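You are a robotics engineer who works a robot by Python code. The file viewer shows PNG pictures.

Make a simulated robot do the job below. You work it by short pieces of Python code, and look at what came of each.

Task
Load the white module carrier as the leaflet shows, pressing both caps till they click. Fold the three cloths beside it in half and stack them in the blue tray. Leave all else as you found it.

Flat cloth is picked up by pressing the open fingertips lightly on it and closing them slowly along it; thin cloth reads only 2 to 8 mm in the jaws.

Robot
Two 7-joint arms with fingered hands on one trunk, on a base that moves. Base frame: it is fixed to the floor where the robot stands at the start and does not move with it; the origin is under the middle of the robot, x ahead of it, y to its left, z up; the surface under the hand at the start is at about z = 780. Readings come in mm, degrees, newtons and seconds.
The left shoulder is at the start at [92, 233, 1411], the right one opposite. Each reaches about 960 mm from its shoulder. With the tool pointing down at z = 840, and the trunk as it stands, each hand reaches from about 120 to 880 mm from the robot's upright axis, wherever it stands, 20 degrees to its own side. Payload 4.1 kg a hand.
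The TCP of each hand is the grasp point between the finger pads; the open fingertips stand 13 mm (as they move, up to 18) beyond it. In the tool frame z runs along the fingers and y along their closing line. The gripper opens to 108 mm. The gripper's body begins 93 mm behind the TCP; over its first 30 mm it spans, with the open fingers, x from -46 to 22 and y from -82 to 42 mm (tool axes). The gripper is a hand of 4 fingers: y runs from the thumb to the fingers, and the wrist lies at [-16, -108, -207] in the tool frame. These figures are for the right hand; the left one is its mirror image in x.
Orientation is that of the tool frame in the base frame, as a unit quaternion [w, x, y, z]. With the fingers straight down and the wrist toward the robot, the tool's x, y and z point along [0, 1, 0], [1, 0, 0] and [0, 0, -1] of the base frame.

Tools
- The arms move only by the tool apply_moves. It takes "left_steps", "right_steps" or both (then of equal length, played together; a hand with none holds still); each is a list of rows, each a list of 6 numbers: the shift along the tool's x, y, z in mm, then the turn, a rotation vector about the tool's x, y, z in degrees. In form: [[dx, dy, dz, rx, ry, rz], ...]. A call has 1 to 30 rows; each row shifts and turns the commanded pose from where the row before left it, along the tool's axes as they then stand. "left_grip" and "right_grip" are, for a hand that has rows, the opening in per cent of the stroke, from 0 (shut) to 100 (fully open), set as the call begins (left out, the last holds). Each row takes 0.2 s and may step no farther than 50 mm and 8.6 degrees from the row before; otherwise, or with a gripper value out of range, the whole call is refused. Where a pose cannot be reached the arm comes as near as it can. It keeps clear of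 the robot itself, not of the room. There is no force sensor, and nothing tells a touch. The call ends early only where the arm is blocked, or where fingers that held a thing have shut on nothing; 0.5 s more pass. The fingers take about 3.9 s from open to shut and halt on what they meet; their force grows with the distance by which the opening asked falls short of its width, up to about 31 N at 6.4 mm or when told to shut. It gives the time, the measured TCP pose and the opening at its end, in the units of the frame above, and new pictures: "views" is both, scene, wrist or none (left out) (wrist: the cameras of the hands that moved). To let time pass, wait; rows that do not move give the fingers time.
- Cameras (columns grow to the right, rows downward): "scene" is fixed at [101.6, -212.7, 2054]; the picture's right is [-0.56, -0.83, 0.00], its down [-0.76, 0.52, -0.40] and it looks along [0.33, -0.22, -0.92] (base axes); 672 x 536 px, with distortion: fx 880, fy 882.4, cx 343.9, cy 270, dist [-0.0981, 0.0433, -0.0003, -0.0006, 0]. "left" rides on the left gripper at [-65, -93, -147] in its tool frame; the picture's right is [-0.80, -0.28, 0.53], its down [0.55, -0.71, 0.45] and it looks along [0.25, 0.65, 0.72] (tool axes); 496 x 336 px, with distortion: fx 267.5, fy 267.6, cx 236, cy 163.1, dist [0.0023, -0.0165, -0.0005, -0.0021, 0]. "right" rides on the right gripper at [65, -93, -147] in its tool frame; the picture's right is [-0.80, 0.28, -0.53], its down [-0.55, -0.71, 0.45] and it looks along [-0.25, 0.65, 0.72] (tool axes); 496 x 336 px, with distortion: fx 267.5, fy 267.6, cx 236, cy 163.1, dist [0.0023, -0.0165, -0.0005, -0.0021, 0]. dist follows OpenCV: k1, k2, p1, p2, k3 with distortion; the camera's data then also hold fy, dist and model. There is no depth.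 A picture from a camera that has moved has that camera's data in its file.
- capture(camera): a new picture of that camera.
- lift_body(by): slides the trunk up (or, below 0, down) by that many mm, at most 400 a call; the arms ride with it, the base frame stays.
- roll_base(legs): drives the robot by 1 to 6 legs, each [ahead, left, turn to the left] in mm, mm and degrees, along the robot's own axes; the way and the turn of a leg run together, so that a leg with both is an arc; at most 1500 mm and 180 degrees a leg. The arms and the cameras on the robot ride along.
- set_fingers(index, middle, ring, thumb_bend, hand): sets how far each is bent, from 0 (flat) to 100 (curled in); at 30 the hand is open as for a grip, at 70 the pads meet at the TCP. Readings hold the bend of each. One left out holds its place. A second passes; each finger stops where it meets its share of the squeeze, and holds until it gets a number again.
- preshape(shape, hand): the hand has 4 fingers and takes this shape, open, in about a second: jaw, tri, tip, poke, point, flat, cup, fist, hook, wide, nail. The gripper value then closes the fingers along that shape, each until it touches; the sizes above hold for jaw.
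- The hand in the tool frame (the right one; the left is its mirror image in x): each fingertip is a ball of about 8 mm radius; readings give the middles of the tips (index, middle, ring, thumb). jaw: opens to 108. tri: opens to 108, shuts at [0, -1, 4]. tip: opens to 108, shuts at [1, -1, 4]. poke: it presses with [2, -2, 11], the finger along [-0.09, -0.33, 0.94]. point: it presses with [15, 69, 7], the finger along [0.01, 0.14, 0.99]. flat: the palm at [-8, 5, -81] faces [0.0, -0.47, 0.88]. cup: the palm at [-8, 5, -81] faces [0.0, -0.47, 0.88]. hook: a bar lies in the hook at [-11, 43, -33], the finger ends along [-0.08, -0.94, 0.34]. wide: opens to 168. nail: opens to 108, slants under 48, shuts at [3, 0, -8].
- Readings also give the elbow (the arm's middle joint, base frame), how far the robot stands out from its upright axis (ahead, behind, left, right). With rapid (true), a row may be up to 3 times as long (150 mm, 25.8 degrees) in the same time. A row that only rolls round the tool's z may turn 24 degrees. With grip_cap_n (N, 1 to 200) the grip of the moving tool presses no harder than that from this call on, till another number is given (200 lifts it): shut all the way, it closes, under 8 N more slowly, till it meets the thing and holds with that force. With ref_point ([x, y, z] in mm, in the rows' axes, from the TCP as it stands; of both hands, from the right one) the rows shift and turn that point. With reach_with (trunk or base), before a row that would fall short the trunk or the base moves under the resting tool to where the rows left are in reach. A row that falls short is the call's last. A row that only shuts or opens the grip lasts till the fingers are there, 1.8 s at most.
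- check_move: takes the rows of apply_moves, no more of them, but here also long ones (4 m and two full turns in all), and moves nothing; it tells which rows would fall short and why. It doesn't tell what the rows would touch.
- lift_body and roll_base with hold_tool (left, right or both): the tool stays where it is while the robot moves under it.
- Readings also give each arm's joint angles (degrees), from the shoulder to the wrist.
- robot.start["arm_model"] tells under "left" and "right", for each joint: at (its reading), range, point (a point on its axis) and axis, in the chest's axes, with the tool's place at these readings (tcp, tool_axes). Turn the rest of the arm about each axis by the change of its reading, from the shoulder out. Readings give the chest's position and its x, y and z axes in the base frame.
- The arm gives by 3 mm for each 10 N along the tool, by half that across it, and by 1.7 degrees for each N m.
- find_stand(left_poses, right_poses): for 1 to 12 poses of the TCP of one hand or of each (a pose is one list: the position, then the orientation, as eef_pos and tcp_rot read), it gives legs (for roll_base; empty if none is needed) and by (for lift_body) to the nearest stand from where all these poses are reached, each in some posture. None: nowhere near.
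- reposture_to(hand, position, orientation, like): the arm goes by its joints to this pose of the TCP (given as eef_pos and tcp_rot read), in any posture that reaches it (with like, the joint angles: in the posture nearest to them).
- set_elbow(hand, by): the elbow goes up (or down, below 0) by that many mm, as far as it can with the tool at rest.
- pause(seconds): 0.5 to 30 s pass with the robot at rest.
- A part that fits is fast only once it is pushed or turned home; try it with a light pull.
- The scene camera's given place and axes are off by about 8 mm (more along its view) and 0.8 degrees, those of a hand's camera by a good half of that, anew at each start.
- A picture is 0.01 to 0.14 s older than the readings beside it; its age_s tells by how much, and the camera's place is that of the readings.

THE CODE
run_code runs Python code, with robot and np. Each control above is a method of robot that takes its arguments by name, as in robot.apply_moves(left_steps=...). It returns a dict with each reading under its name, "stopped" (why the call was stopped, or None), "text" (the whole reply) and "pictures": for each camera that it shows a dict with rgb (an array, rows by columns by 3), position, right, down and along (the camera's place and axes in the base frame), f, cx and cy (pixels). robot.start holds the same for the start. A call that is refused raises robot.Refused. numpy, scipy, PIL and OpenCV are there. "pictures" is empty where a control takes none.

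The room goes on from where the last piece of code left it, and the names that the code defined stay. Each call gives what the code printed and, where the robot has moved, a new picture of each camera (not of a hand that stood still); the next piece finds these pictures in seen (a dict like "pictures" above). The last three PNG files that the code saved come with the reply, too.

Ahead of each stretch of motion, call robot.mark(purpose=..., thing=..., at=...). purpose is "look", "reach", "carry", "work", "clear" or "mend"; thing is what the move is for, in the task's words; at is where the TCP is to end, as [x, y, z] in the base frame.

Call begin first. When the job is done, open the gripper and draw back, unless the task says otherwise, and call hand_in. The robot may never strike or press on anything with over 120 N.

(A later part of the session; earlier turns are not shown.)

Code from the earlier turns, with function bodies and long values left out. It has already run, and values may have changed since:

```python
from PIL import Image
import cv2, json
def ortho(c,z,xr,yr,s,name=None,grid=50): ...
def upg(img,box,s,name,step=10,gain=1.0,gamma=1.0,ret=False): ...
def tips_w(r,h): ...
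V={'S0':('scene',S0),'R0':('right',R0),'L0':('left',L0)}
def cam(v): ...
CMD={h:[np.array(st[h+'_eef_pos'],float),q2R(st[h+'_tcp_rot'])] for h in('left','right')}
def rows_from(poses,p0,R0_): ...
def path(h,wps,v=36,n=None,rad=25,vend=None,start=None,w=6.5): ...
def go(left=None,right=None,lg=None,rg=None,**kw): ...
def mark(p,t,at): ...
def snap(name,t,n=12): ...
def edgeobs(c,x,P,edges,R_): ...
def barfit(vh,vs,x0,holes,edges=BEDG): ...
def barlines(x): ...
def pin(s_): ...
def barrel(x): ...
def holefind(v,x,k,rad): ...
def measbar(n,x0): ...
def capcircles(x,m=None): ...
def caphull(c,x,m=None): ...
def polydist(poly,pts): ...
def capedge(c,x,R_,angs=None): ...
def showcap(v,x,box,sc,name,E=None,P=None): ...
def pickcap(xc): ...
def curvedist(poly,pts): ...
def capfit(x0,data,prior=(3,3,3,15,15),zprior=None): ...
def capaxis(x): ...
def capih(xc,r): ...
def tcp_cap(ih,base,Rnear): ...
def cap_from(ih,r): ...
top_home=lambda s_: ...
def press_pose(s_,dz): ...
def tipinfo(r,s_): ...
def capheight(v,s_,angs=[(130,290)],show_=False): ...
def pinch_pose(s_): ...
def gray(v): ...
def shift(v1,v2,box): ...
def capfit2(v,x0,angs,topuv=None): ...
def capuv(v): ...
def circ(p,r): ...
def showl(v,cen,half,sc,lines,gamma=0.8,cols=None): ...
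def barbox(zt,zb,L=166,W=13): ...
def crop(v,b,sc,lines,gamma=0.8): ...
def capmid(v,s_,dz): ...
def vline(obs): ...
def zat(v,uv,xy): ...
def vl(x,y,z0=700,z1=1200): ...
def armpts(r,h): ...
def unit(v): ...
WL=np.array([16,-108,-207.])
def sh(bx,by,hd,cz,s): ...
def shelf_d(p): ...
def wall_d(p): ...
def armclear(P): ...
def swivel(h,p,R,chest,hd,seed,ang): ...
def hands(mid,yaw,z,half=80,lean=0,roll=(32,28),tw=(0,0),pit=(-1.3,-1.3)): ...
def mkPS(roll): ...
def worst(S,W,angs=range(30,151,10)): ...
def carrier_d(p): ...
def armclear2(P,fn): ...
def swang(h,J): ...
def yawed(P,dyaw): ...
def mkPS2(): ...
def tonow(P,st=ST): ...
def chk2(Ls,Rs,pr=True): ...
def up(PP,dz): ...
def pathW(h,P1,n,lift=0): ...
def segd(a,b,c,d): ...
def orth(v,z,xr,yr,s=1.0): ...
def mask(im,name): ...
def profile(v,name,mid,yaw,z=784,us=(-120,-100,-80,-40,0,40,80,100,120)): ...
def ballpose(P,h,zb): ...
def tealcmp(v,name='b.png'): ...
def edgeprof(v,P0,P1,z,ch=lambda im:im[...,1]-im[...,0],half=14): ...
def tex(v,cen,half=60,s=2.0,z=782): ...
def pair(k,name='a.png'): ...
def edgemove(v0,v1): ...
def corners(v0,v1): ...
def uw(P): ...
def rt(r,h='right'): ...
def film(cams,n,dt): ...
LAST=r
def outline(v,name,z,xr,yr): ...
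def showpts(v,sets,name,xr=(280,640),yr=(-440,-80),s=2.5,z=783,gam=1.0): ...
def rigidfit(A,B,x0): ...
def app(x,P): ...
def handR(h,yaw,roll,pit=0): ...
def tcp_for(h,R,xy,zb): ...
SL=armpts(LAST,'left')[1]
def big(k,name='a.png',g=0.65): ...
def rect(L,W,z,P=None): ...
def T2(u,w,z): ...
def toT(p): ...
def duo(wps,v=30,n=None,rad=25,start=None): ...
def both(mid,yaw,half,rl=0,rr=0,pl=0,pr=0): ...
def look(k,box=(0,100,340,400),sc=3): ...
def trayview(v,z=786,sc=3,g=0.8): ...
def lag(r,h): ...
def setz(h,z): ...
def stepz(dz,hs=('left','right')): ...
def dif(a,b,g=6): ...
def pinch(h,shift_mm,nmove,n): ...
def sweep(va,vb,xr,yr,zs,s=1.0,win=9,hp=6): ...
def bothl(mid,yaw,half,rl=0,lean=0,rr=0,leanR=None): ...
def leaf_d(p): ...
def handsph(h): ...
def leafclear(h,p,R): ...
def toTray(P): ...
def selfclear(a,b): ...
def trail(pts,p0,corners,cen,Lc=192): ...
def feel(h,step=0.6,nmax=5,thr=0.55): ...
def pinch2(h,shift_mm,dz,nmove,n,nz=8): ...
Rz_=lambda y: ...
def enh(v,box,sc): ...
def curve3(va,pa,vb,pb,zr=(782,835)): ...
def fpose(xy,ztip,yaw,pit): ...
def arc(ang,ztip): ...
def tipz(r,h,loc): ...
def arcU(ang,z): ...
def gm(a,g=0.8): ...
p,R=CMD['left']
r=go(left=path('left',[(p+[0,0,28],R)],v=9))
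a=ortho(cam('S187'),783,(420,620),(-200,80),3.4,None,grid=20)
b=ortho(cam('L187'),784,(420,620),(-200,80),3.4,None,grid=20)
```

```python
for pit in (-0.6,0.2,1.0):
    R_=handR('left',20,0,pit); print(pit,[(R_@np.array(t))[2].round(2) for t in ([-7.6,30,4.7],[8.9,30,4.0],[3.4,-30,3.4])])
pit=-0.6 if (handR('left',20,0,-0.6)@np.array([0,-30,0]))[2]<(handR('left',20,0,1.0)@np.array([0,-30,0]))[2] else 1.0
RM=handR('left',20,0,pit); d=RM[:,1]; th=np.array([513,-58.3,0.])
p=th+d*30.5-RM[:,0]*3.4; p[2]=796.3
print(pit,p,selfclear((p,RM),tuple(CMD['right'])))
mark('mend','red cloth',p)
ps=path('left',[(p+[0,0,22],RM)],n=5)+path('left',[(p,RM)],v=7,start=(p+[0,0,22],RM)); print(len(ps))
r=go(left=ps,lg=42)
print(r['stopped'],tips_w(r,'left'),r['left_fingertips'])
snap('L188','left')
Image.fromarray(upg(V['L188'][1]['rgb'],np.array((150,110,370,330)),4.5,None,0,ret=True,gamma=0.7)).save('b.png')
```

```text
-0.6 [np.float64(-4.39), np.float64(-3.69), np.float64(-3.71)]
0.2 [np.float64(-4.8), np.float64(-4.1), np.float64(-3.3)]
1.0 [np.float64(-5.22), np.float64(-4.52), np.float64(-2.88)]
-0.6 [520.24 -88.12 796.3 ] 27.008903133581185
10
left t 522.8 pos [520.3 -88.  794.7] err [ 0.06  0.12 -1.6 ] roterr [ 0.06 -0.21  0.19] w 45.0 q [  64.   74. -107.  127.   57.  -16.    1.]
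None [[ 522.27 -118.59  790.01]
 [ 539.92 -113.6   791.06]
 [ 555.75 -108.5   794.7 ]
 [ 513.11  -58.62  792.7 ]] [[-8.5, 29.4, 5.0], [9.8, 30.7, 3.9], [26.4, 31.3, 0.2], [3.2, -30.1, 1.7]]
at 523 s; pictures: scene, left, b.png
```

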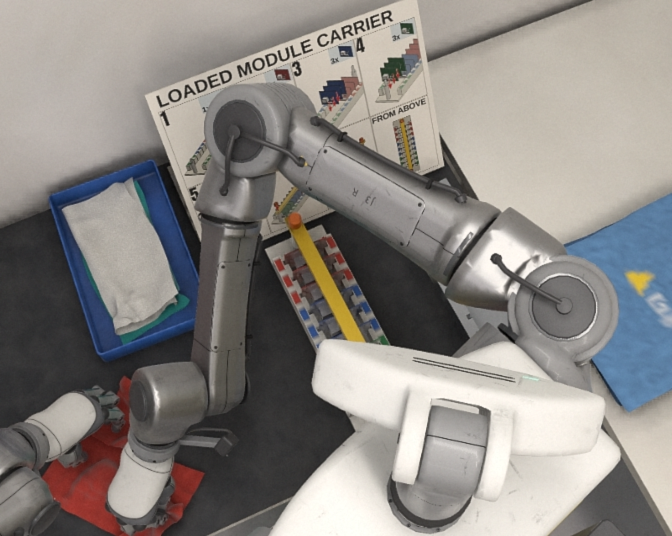

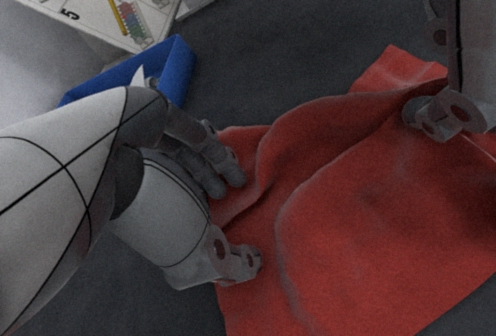

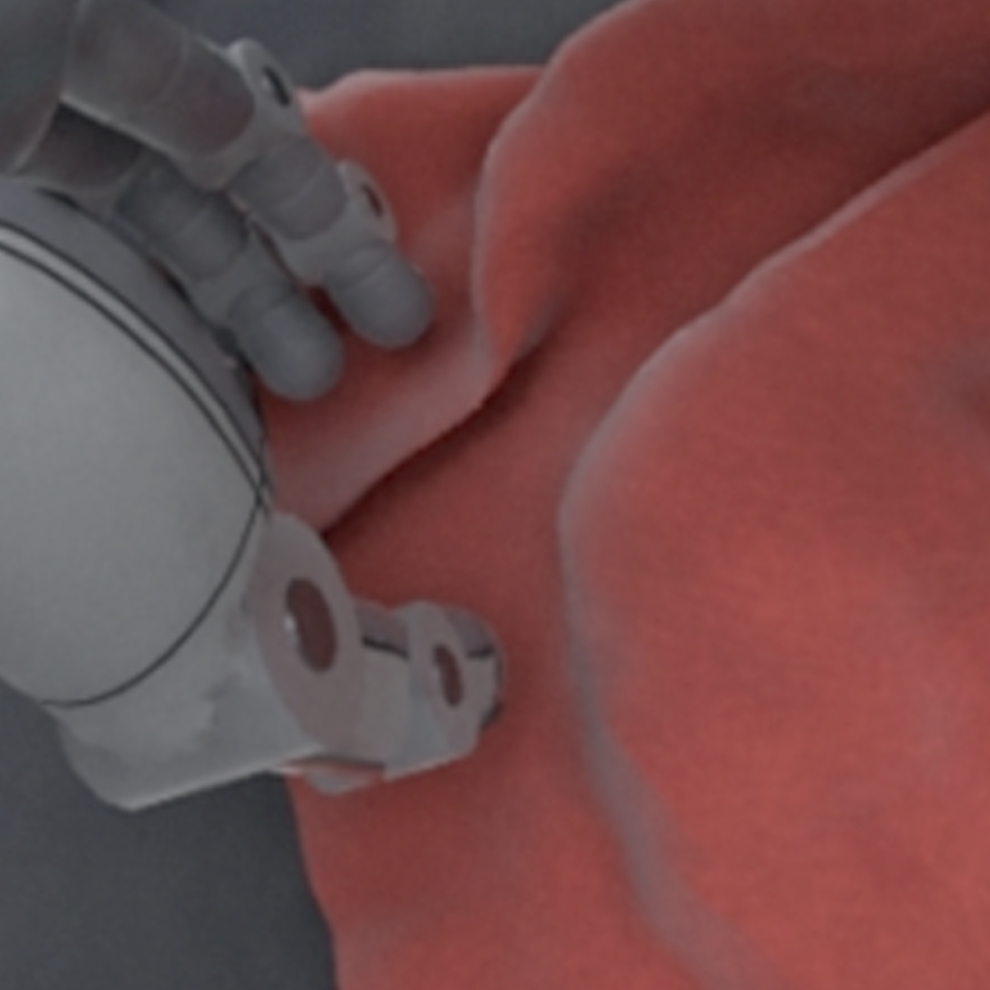

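```python
p,R=CMD['left']; R2=handR('left',20,0,-2.8)
p2=p-np.array([0,0,1.4])
r=go(left=[((p+p2)/2,handR('left',20,0,-1.7)),(p2,R2)])
print(tips_w(r,'left')[:,2],r['left_fingertips'])
b,zs=feel('left',step=0.6,nmax=4,thr=0.6)
print(tips_w(LAST,'left'),LAST['left_fingertips'])
```

```text
left t 523.7 pos [520.8 -87.9 794.6] err [ 0.56  0.22 -0.3 ] roterr [-0.03  0.19  0.19] w 45.2 q [  63.   74. -107.  127.   57.  -13.   -1.]
[791.03 792.25 796.04 789.72] [[-8.5, 29.4, 5.0], [9.8, 30.7, 3.9], [26.4, 31.3, 0.2], [2.8, -32.3, 3.3]]
left t 524.4 pos [520.8 -87.8 794.3] err [0.56 0.32 0.  ] roterr [0.09 0.21 0.2 ] w 45.4 q [  63.   74. -107.  127.   57.  -13.   -1.]
left t 525.1 pos [521.  -87.8 793.8] err [0.76 0.32 0.1 ] roterr [0.09 0.21 0.2 ] w 46.0 q [  63.   74. -107.  127.   57.  -13.   -1.]
left t 525.8 pos [520.9 -87.9 794.3] err [0.66 0.22 1.2 ] roterr [0.2  0.23 0.2 ] w 43.9 q [  63.   74. -107.  127.   57.  -13.   -1.]
baseline -0.3 z [794.3, 793.8, 794.3] lag 1.5
[[ 522.95 -118.62  790.6 ]
 [ 540.59 -113.59  791.84]
 [ 556.33 -108.38  795.63]
 [ 513.14  -58.05  789.51]] [[-8.5, 29.4, 5.0], [9.8, 30.7, 3.9], [26.4, 31.3, 0.2], [2.8, -30.9, 3.4]]
at 526 s; pictures: scene
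```

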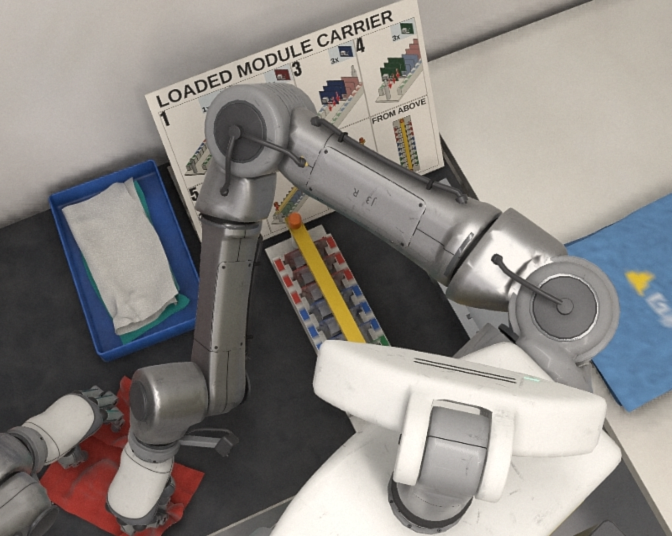

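```python
p,R=CMD['left']; d=-R[:,1].copy(); d[2]=0; d=unit(d)
ps=[]
for k in range(9):
    f=min(1,(k+1)/7); g=min(1,(k+1)/2)
    q=p+d*18.5*f; q[2]=793.1+g*0.4-0.5*f
    ps.append((q,handR('left',20,0,-2.8+g*1.0+0.5*f)))
mark('mend','red cloth',ps[-1][0])
r=go(left=ps,lg=77)
print(r['stopped'],tips_w(r,'left'),r['left_fingertips'])
look(189,box=(0,330,260,536),sc=4)
a=ortho(cam('S189'),783,(420,620),(-200,80),3.4,None,grid=20)
b=ortho(cam('L189'),783,(420,620),(-200,80),3.4,None,grid=20)
Image.fromarray(np.vstack([gm(a),gm(b,0.65)])).save('b.png')
```

```text
left t 528.1 pos [514.5 -70.9 792.6] err [ 0.59 -0.16 -0.4 ] roterr [-0.07 -0.13  0.19] w 37.0 q [  66.   76. -110.  127.   60.  -12.   -4.]
None [[515.47 -98.71 788.95]
 [532.84 -90.85 789.18]
 [547.17 -82.51 793.07]
 [507.32 -49.2  790.05]] [[-8.5, 26.4, 4.3], [10.5, 24.9, 4.0], [26.8, 22.0, 0.0], [0.6, -22.9, 2.0]]
at 528 s; pictures: scene, left, s.png, a.png, b.png
```

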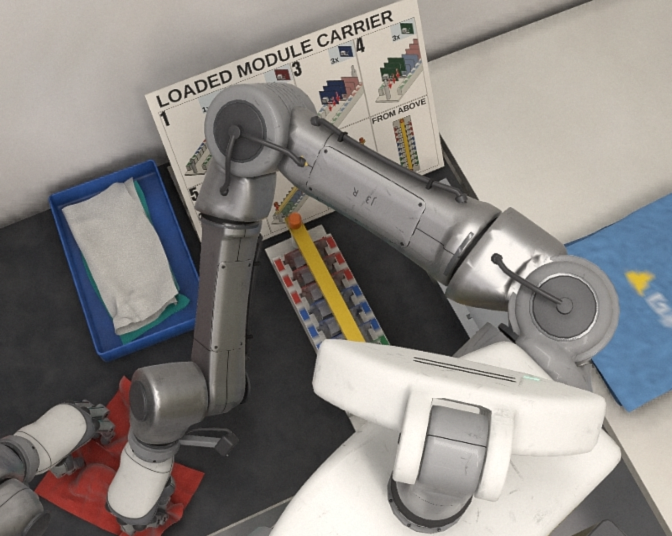

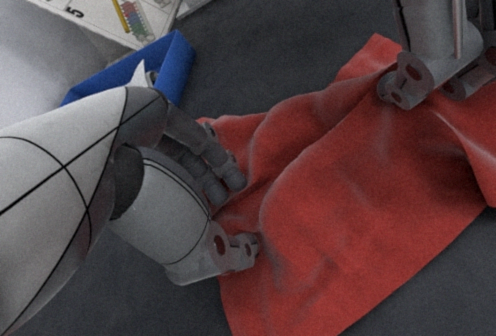

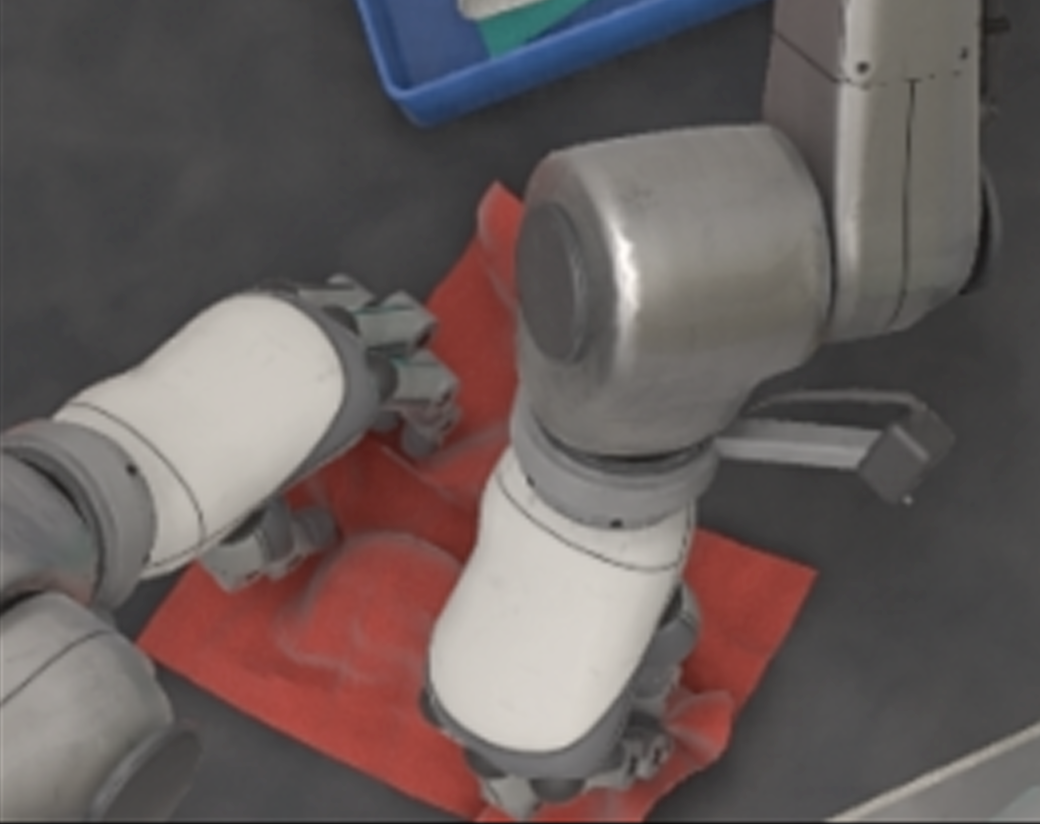

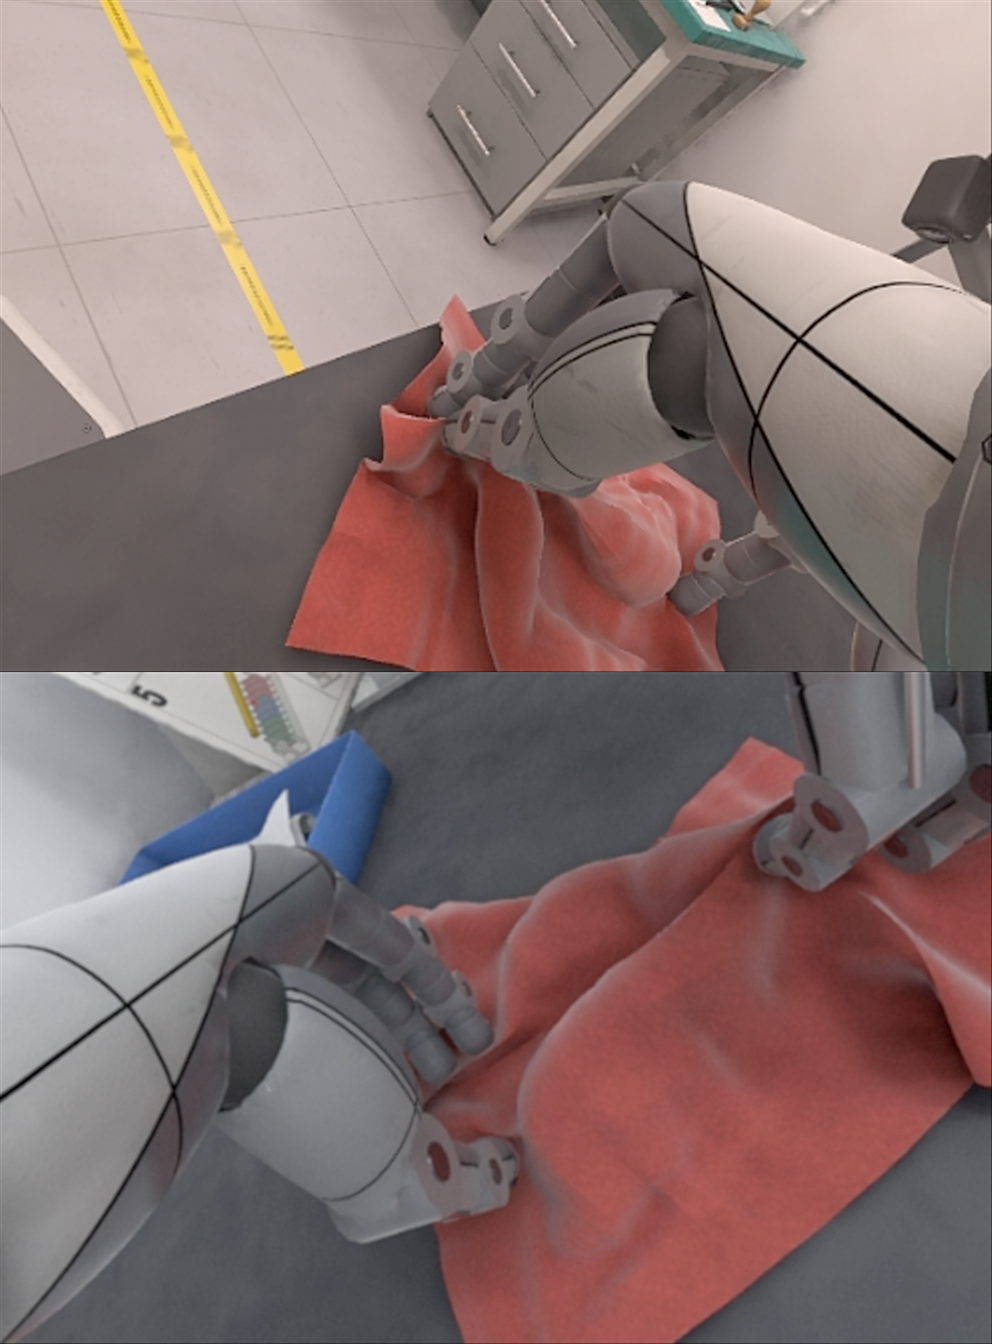

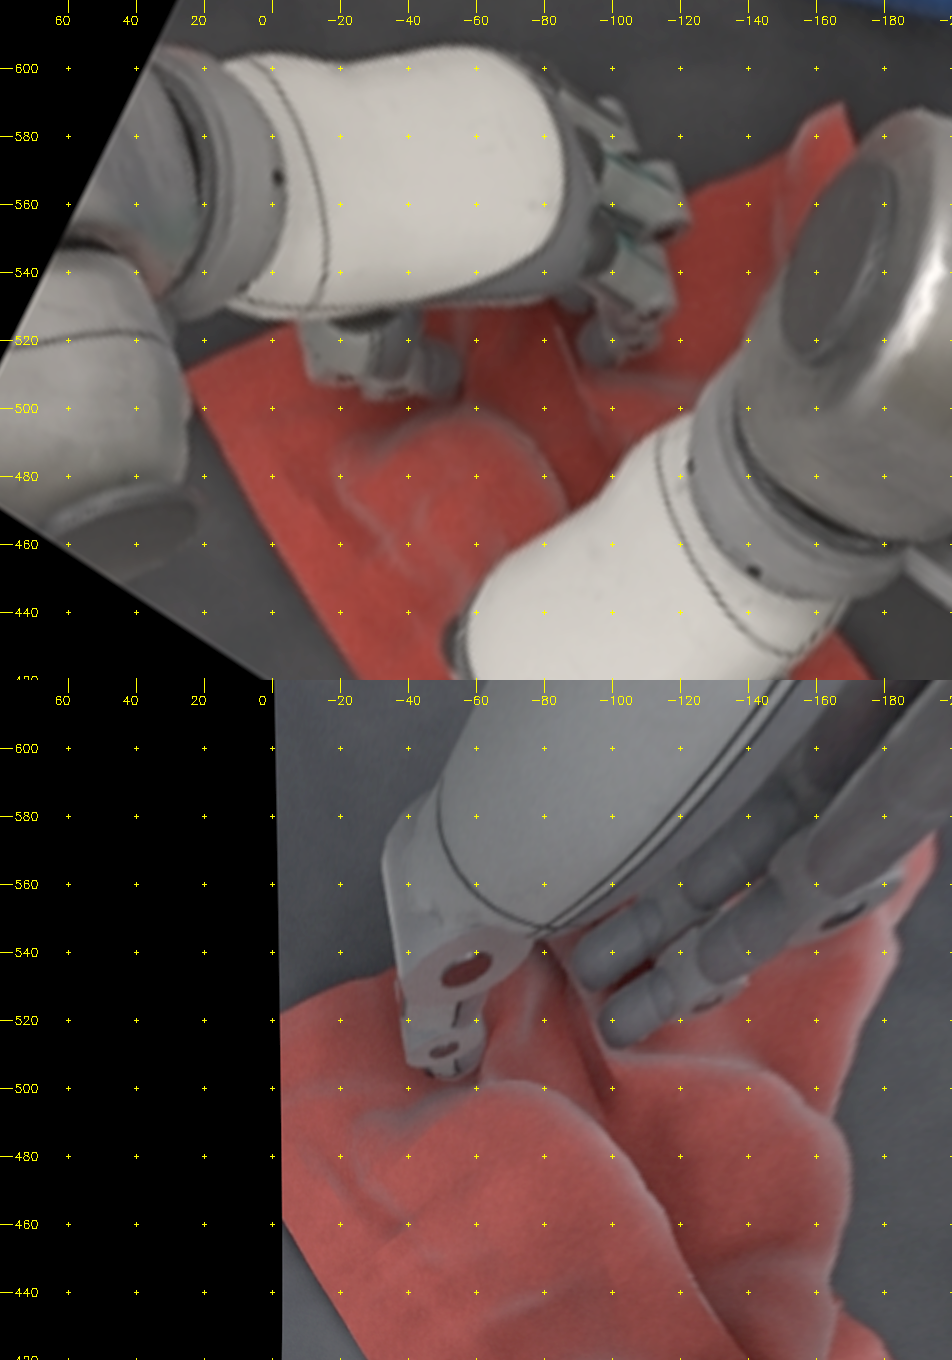

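```python
print(LAST['text'][:900])
def avg(t,n=6):
    return np.mean([np.asarray(robot.capture(camera=t)['pictures'][t]['rgb']).astype(float) for _ in range(n)],0)
A=avg('left'); B=avg('right')
def crop(A,box,sc,g=0.7,gain=1.0):
    x0,y0,x1,y1=box; im=cv2.resize(A[y0:y1,x0:x1].astype(np.float32),None,fx=sc,fy=sc,interpolation=cv2.INTER_CUBIC)
    return (np.clip(im*gain/255,0,1)**g*255).astype(np.uint8)
Image.fromarray(crop(A,(180,140,310,270),7.5,0.8,1.7)).save('a.png')
Image.fromarray(crop(B,(230,230,400,336),6,1.0,1.1)).save('b.png')
```

```text
time_s: 528.1
left_eef_pos: [514.5, -70.9, 792.6]
left_tcp_rot: [0.012, 0.985, 0.172, 0.001]
left_gripper_width: 37.0
left_shape: jaw
left_bend: [57.0, 58.0, 60.0, 57.0]
left_fingertips: [[-8.5, 26.4, 4.3], [10.5, 24.9, 4.0], [26.8, 22.0, 0.0], [0.6, -22.9, 2.0]]
left_joint angles: [65.9, 75.5, -110.5, 127.0, 60.0, -12.1, -4.0]
left_elbow: [316.0, 232.0, 1225.0]
right_eef_pos: [379.7, -116.0, 823.7]
right_tcp_rot: [-0.002, -0.227, 0.974, 0.005]
right_gripper_width: 0.0
right_shape: jaw
right_bend: [68.0, 71.0, 72.0, 70.0]
right_fingertips: [[11.2, 5.6, 4.7], [-11.1, 7.5, 2.6], [-27.4, 1.4, 0.3], [2.3, -2.2, 1.5]]
right_joint angles: [92.6, 9.1, -116.9, 112.9, 27.3, -18.6, 56.7]
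right_elbow: [585.0, -455.0, 1219.0]
left joints allow a turn about the tool's z of: [0.0, -70.0]
trunk travel left (down, up): [-726.0, 214.0]
robot x, y, heading: [102.1, -362.9, 7.7]
stands out: [540.0, 290.0,
at 528 s; pictures: a.png, b.png
```

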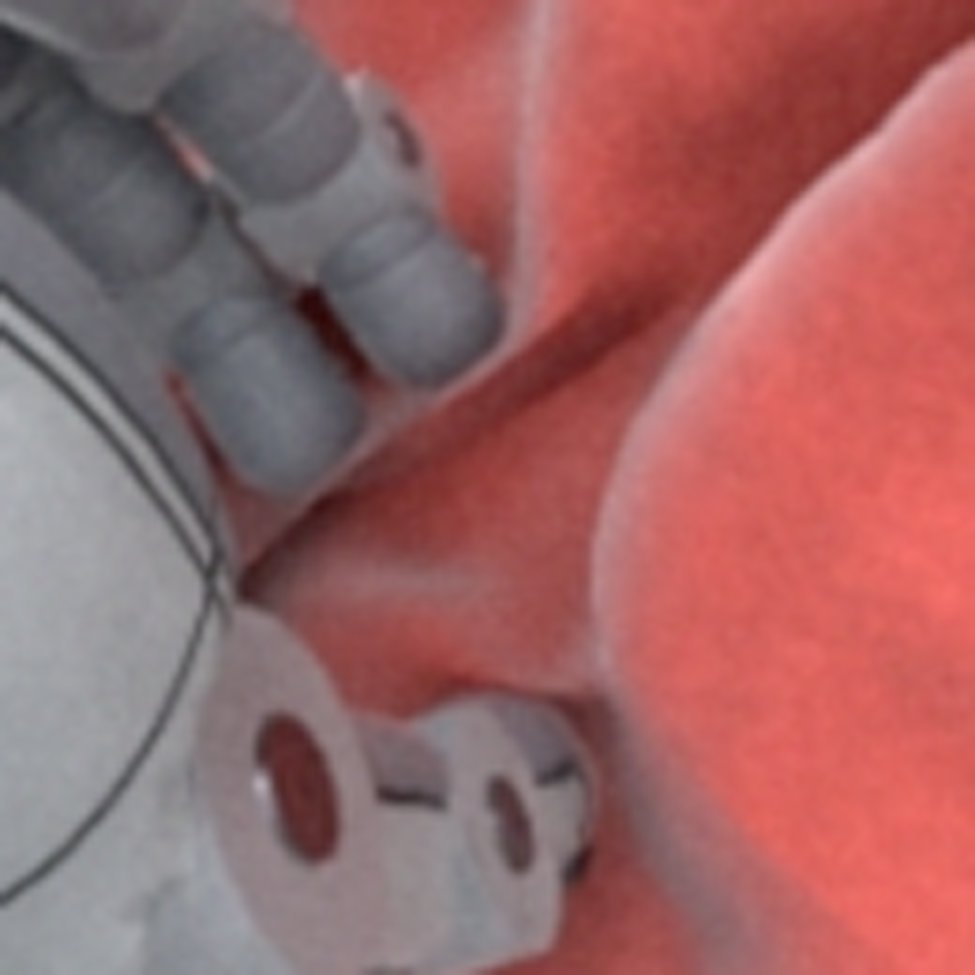

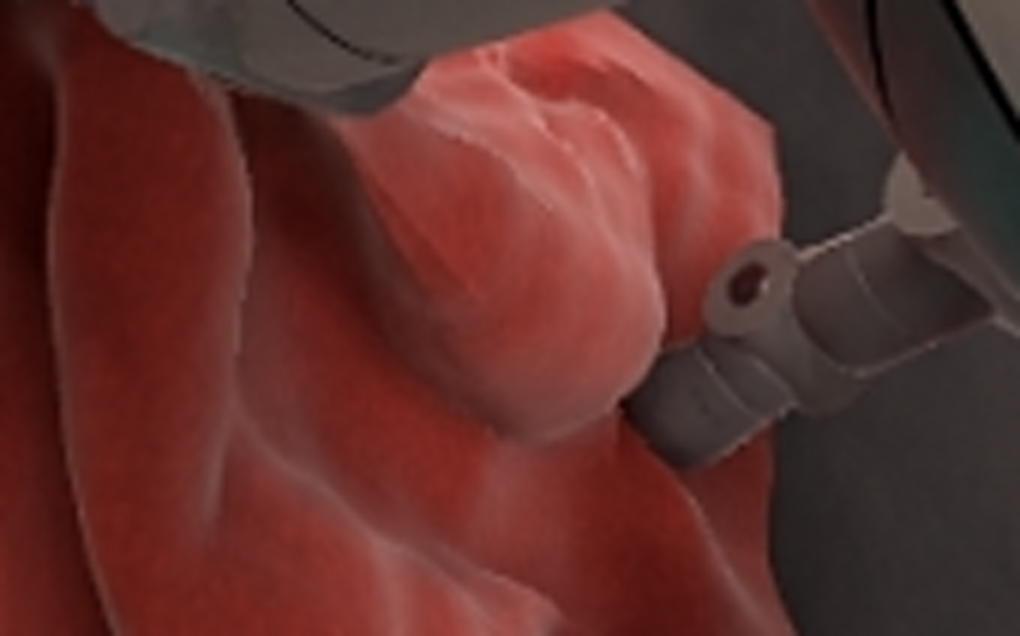

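```python
p,R=CMD['left']; F=p+R@np.array([1,25.6,4.2]); print(F)
def atF(pit,yf,dz=0): 
    R_=handR('left',20,0,pit); return (F+[0,0,dz]-R_@np.array([1,yf,4.4]),R_)
up=[atF(a,25.2,0.3) for a in (1.5,6,10,11)]
print([round(selfclear(x,tuple(CMD['right'])),1) for x in (up[-1],atF(11,16),atF(0,16))])
dn=[atF(11,23,0.3),atF(11,20.5,0.3),atF(11,18,0.3),atF(10.5,16,0.3),atF(8,16,0.3),atF(4,16,0.3),atF(1,16,0.3),atF(-0.5,16,0.3)]
print(robot.check_move(left_steps=rows_from(up+dn,*CMD['left']))['text'][:200])
mark('reach','red cloth',dn[-1][0])
r=go(left=up,lg=31)
print(r['stopped'],tips_w(r,'left'),r['left_fingertips'])
snap('L190','left')
Image.fromarray(upg(V['L190'][1]['rgb'],np.array((150,110,370,330)),4.5,None,0,ret=True,gamma=0.7)).save('b.png')
```

```text
[523.63 -94.54 789.38]
[np.float64(27.4), np.float64(23.3), np.float64(31.3)]
every row is in reach
left fingertips at the last pose, as now bent (base frame): [[519.0, -106.0, 789.0], [535.0, -99.0, 789.0], [550.0, -89.0, 793.0], [511.0, -58.0, 790.0]]
left t 529.7 pos [514.9 -72.8 797.3] err [ 0.38 -0.38 -1.51] roterr [-0.06  0.08  0.1 ] w 23.2 q [  68.   72. -108.  130.   55.  -29.    6.]
None [[513.43 -91.36 790.15]
 [529.69 -85.15 790.12]
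 [544.81 -76.39 794.71]
 [509.34 -54.2  797.68]] [[-7.7, 18.0, 3.8], [9.7, 17.7, 3.9], [26.9, 13.8, 0.0], [1.1, -19.1, 3.3]]
at 530 s; pictures: scene, left, b.png
```

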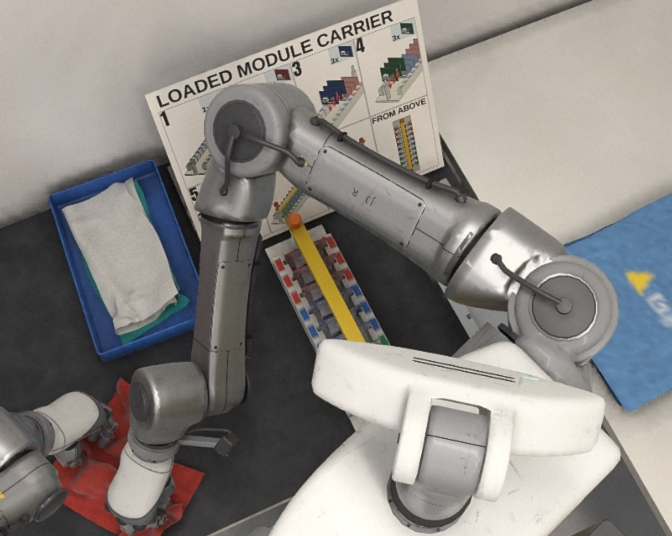

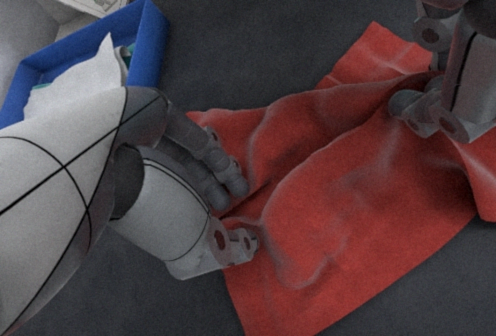

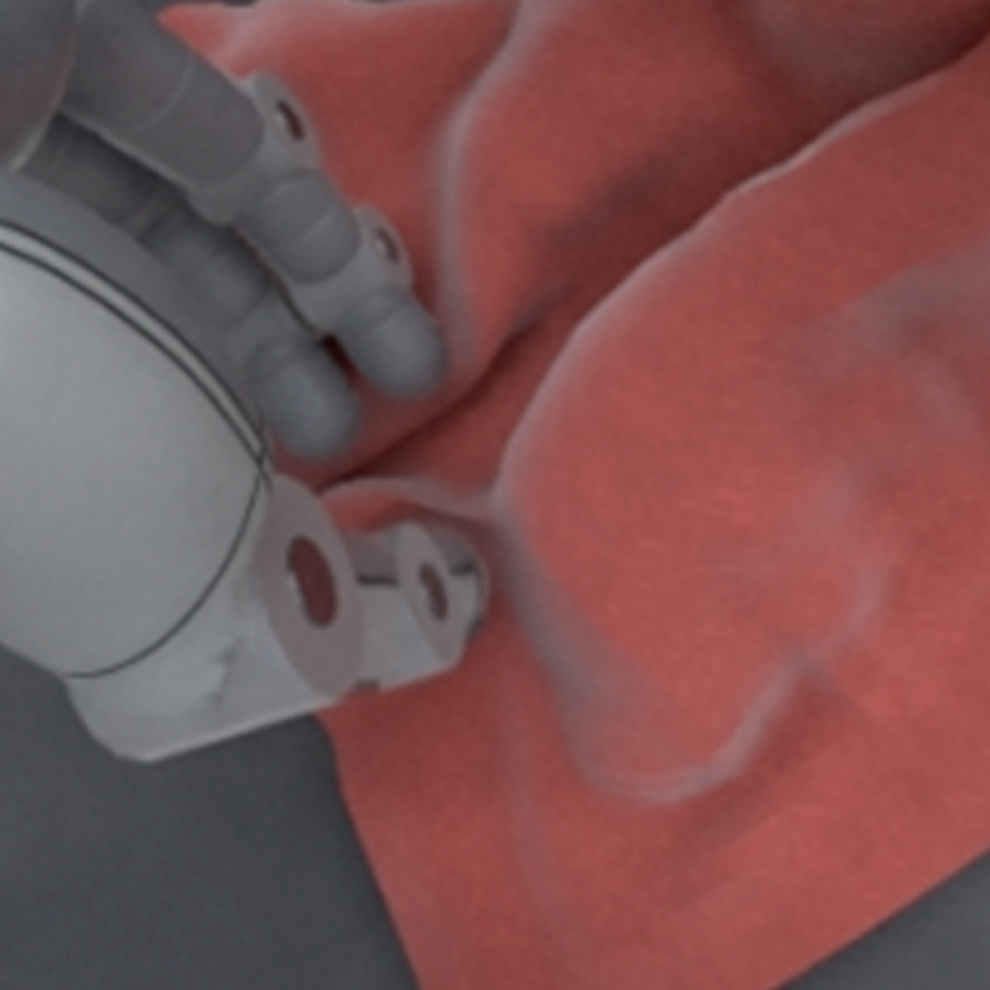

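```python
r=robot.pause(seconds=0.6)
print(r['left_gripper_width'],r['left_fingertips'],r['left_bend'],r['left_eef_pos'])
print(r['text'][-600:])
snap('S191','scene'); snap('L191','left'); snap('R191','right')
a=ortho(cam('S191'),783,(420,620),(-200,80),3.4,None,grid=20)
b=ortho(cam('L191'),783,(420,620),(-200,80),3.4,None,grid=20)
Image.fromarray(np.vstack([gm(a),gm(b,0.65)])).save('b.png')
B=avg('right'); Image.fromarray(crop(B,(230,230,400,336),6,1.0,1.1)).save('a.png')
```

```text
34.8 [[-7.9, 23.9, 4.3], [8.9, 24.2, 4.9], [27.0, 24.4, 0.5], [2.3, -25.6, 2.3]] [58.0, 58.0, 58.0, 57.0] [515.3, -72.5, 797.4]
9.8, -115.9, 823.6]
right_tcp_rot: [-0.002, -0.227, 0.974, 0.005]
right_gripper_width: 0.0
right_shape: jaw
right_bend: [68.0, 71.0, 72.0, 70.0]
right_fingertips: [[11.2, 5.6, 4.7], [-11.1, 7.5, 2.6], [-27.4, 1.4, 0.3], [2.3, -2.2, 1.5]]
right_joint angles: [92.6, 9.1, -116.9, 112.9, 27.3, -18.7, 56.7]
right_elbow: [585.0, -455.0, 1219.0]
trunk travel left (down, up): [-726.0, 214.0]
robot x, y, heading: [102.1, -362.9, 7.7]
stands out: [540.0, 290.0, 630.0, 310.0]
chest position: [105.8, -361.0, 1218.5]
chest axes: [[0.9912, 0.1325, -0.0037], [-0.1325, 0.9912, -0.0019], [0.0034, 0.0024, 1.0]]
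at 531 s; pictures: scene, left, b.png, a.png
```

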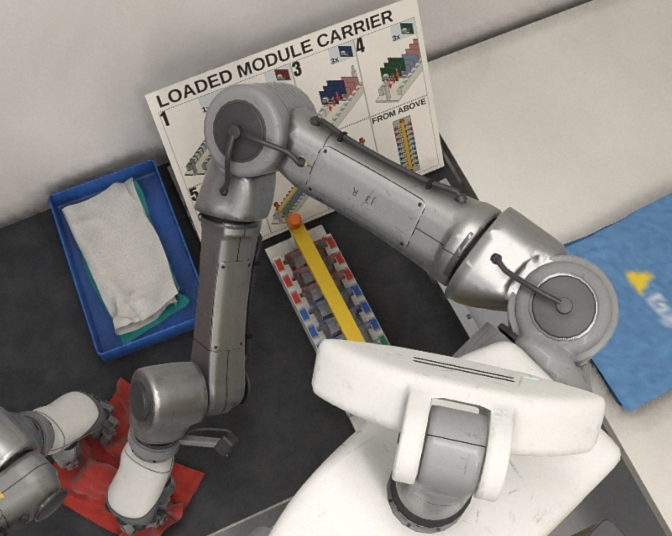

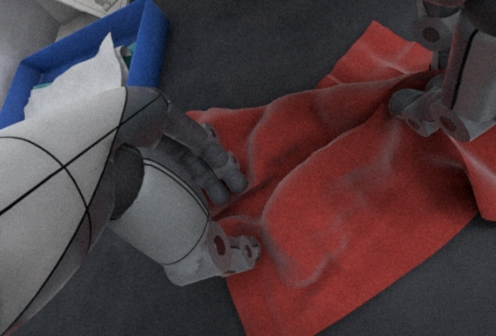

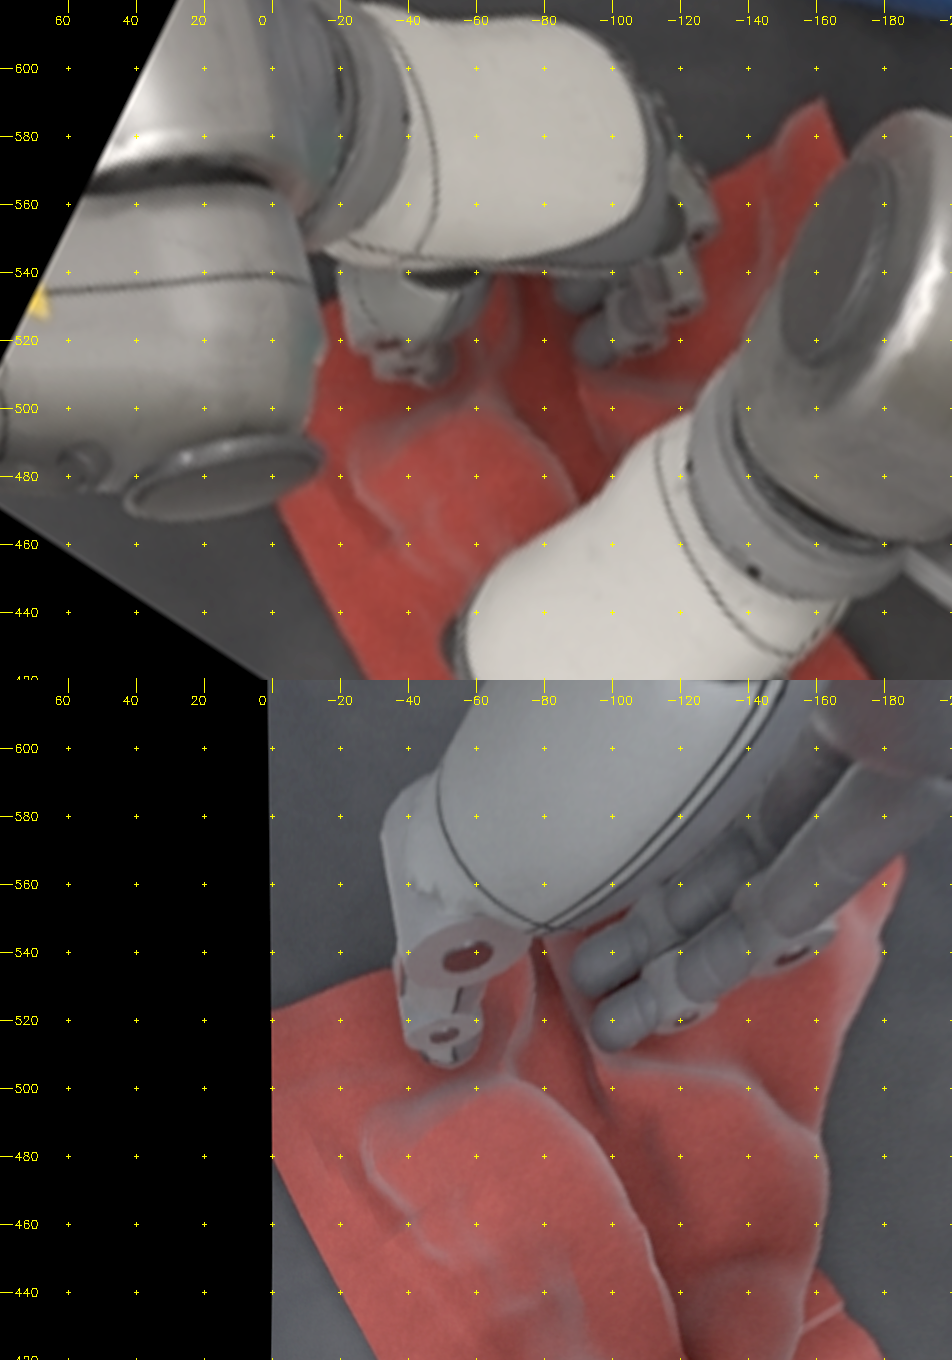

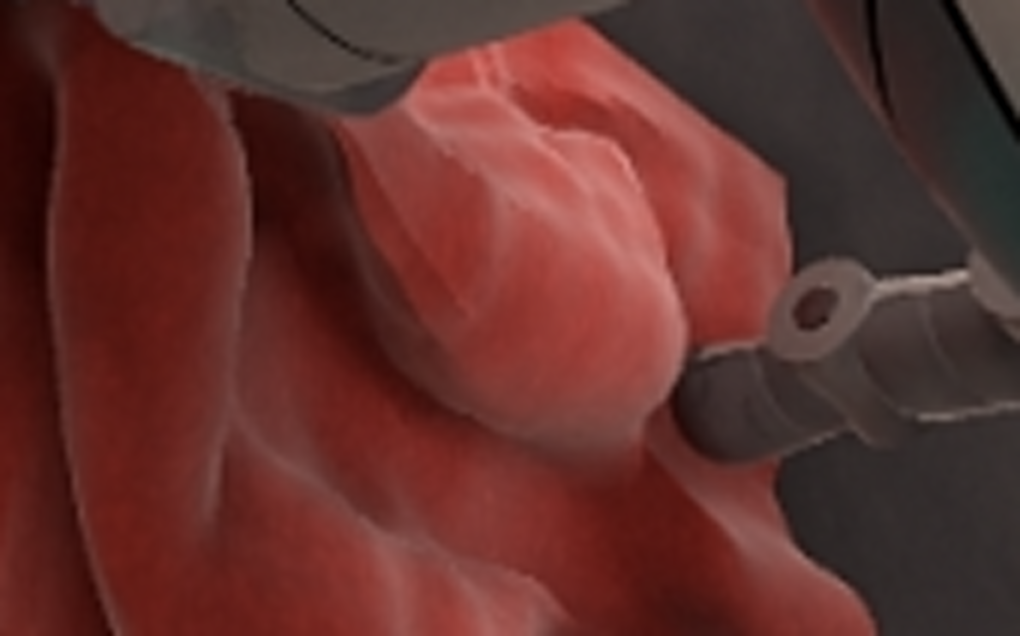

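```python
dn=[atF(11,23.5,0.5),atF(11,21,0.5),atF(11,18.5,0.5),atF(10.5,16.5,0.5),atF(8,16.3,0.5),atF(4,16.3,0.5),atF(1,16.3,0.6),atF(-0.5,16.3,0.6)]
r=go(left=dn,lg=15)
print(r['stopped'],tips_w(r,'left'),r['left_fingertips'])
snap('L192','left'); snap('S192','scene')
A=avg('left'); Image.fromarray(crop(A,(180,140,310,270),7.5,0.8,1.7)).save('a.png')
a=ortho(cam('S192'),783,(440,620),(-200,80),3.4,None,grid=20)
b=ortho(cam('L192'),783,(440,620),(-200,80),3.4,None,grid=20)
Image.fromarray(np.vstack([gm(a),gm(b,0.65)])).save('b.png')
```

```text
left t 532.7 pos [517.9 -79.7 793.2] err [ 0.79 -0.18 -1.04] roterr [-0.29 -0.14  0.19] w 8.2 q [  65.   74. -108.  127.   58.  -14.   -2.]
None [[513.38 -91.38 789.15]
 [530.01 -85.91 789.51]
 [545.91 -77.79 793.34]
 [513.33 -71.17 790.97]] [[-8.2, 9.4, 4.2], [9.3, 9.9, 3.8], [27.0, 7.7, -0.1], [-1.4, -9.6, 2.1]]
at 533 s; pictures: scene, left, a.png, b.png
```

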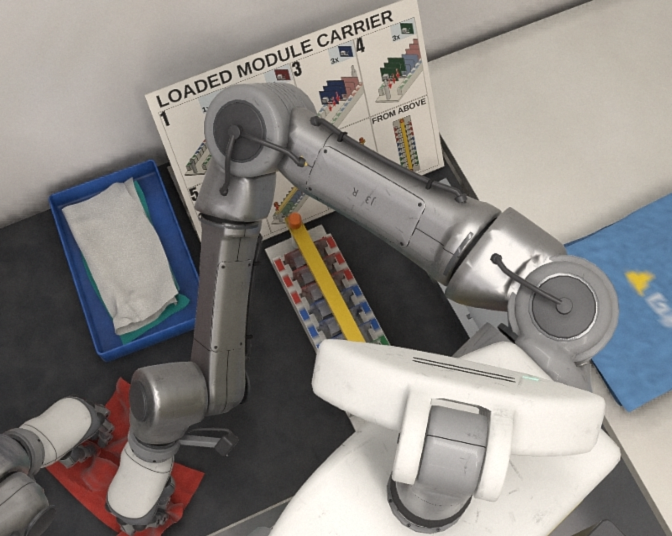

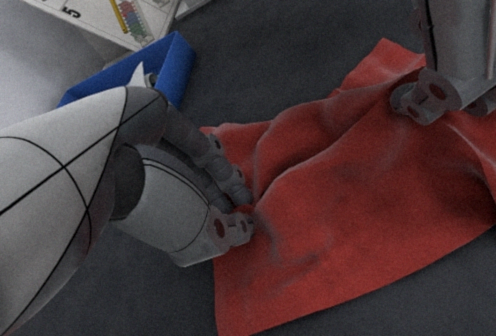

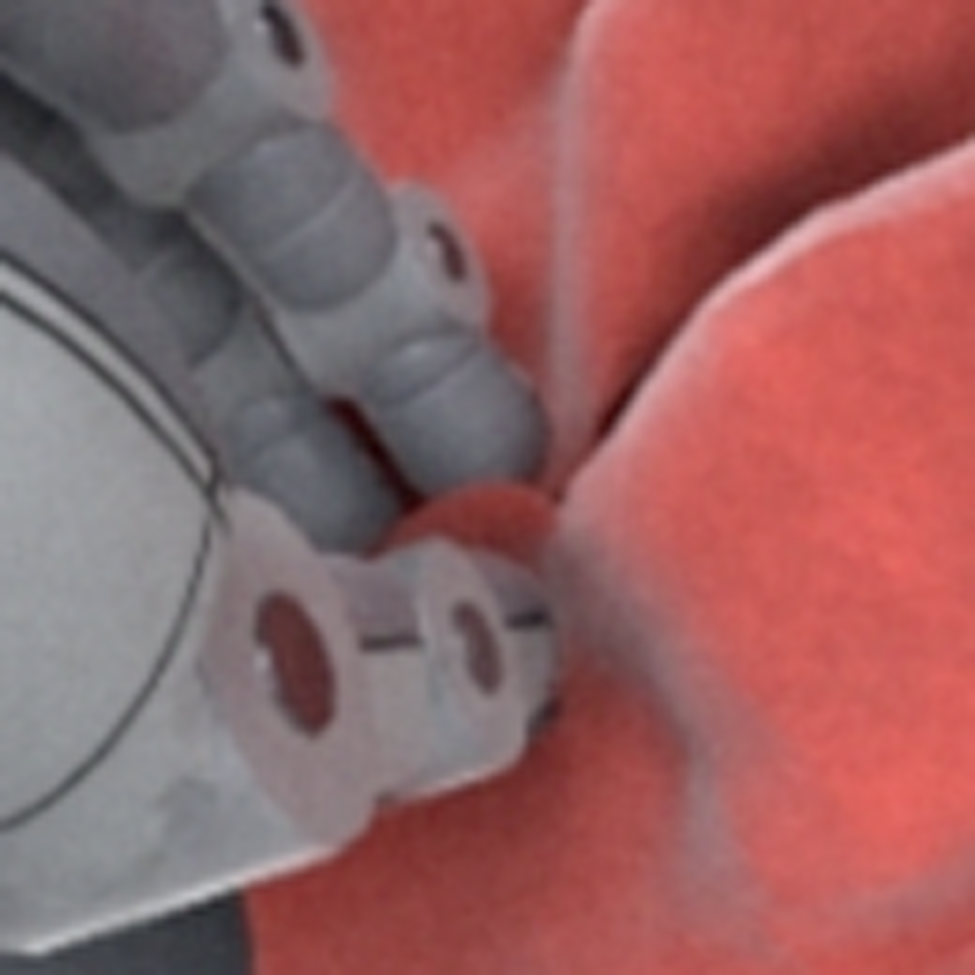

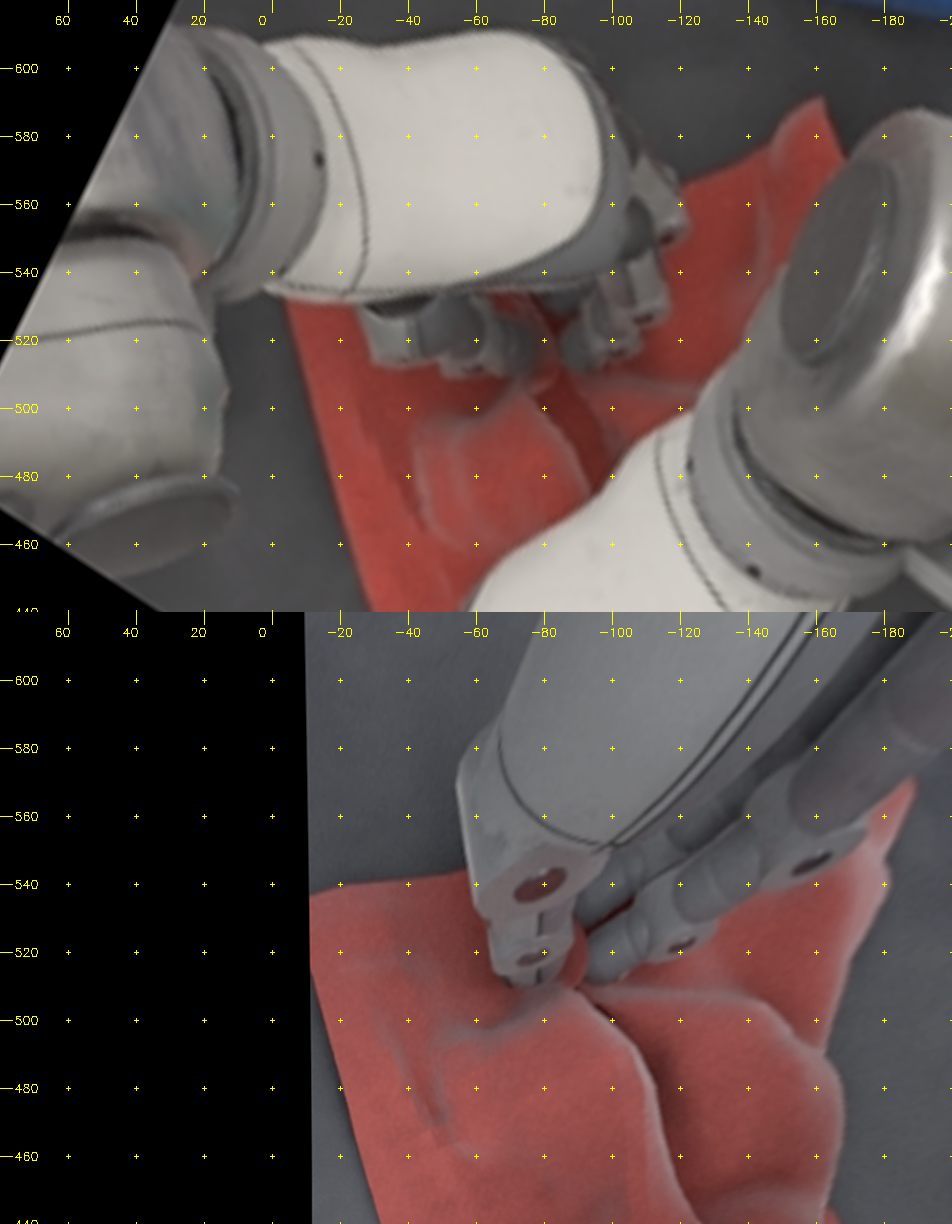

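```python
RD=handR('left',14,0,4)
def atF2(Fw,R_,yf=16.3): return np.array(Fw,float)-R_@np.array([1,yf,4.4])
p0=atF2((516.5,-43,791.6),RD); p1=atF2((487,38,790),handR('left',20,0,4))
print(p0,p1,worst(SL,p1+handR('left',20,0,4)@WL),worst(SL,p0+RD@WL))
p,R=CMD['left']
ps=path('left',[(p+[0,0,30],R),(p0+[0,0,26],RD),(p0,RD)],v=14,rad=12); print(len(ps))
mark('mend','red cloth',p0)
r=robot.pause(seconds=0.5); print(r['left_gripper_width'])
r=go(left=ps)
print(r['stopped'],tips_w(r,'left'),r['left_fingertips'])
snap('L193','left'); snap('S193','scene')
a=ortho(cam('S193'),783,(440,620),(-200,80),3.4,None,grid=20)
b=ortho(cam('L193'),783,(440,620),(-200,80),3.4,None,grid=20)
Image.fromarray(np.vstack([gm(a),gm(b,0.65)])).save('b.png')
```

```text
[511.67 -27.76 797.13] [480.6   52.65 795.53] 38.17271658610596 51.390148164950745
11
6.7
left t 535.9 pos [512.6 -27.2 795.5] err [ 0.93  0.56 -1.63] roterr [-0.29 -0.1   0.56] w 14.8 q [  76.   76. -118.  125.   88.  -16.  -32.]
None [[507.4  -44.63 791.09]
 [525.16 -39.37 791.31]
 [542.21 -36.65 794.49]
 [508.78 -12.12 793.6 ]] [[-9.1, 16.0, 3.4], [9.4, 15.0, 3.2], [26.6, 16.1, -0.1], [-0.2, -15.4, 2.9]]
Traceback (most recent call last):
  File "code270", line 11, in <module>
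    snap('L193','left'); snap('S193','scene')
    ~~~~^^^^^^^^^^^^^^^
  File "code10", line 53, in snap
    c=avgcap(t,n); V[name]=(t,c); RD[name]=LAST; return c
                                  ~~^^^^^^
IndexError: only integers, slices (`:`), ellipsis (`...`), numpy.newaxis (`None`) and integer or boolean arrays are valid indices
at 536 s; pictures: scene, left
```

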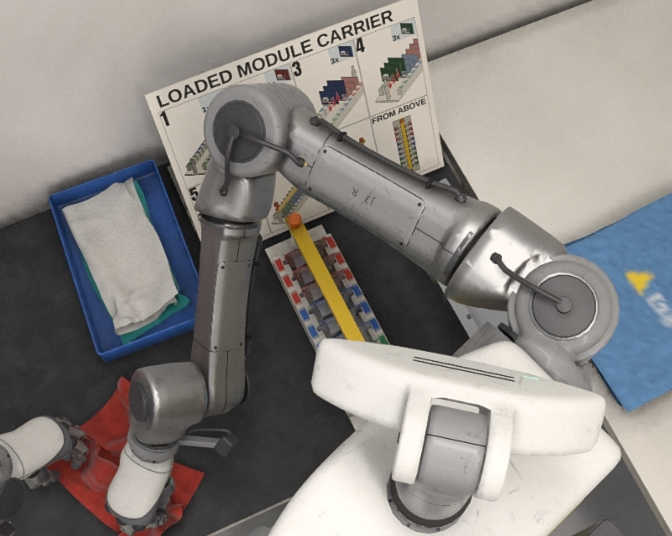

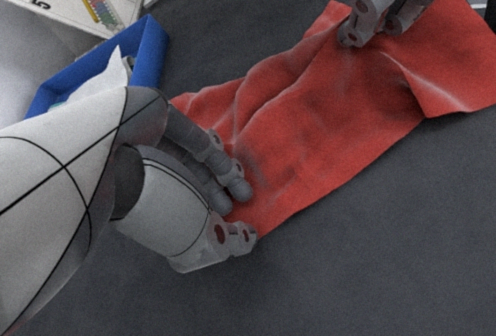

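```python
RDR=RD.copy(); RD={}
snap('L193','left'); snap('S193','scene')
a=ortho(cam('S193'),783,(440,620),(-200,80),3.4,None,grid=20)
b=ortho(cam('L193'),783,(440,620),(-200,80),3.4,None,grid=20)
Image.fromarray(np.vstack([gm(a),gm(b,0.65)])).save('b.png')
```

```text
at 536 s; pictures: b.png
```

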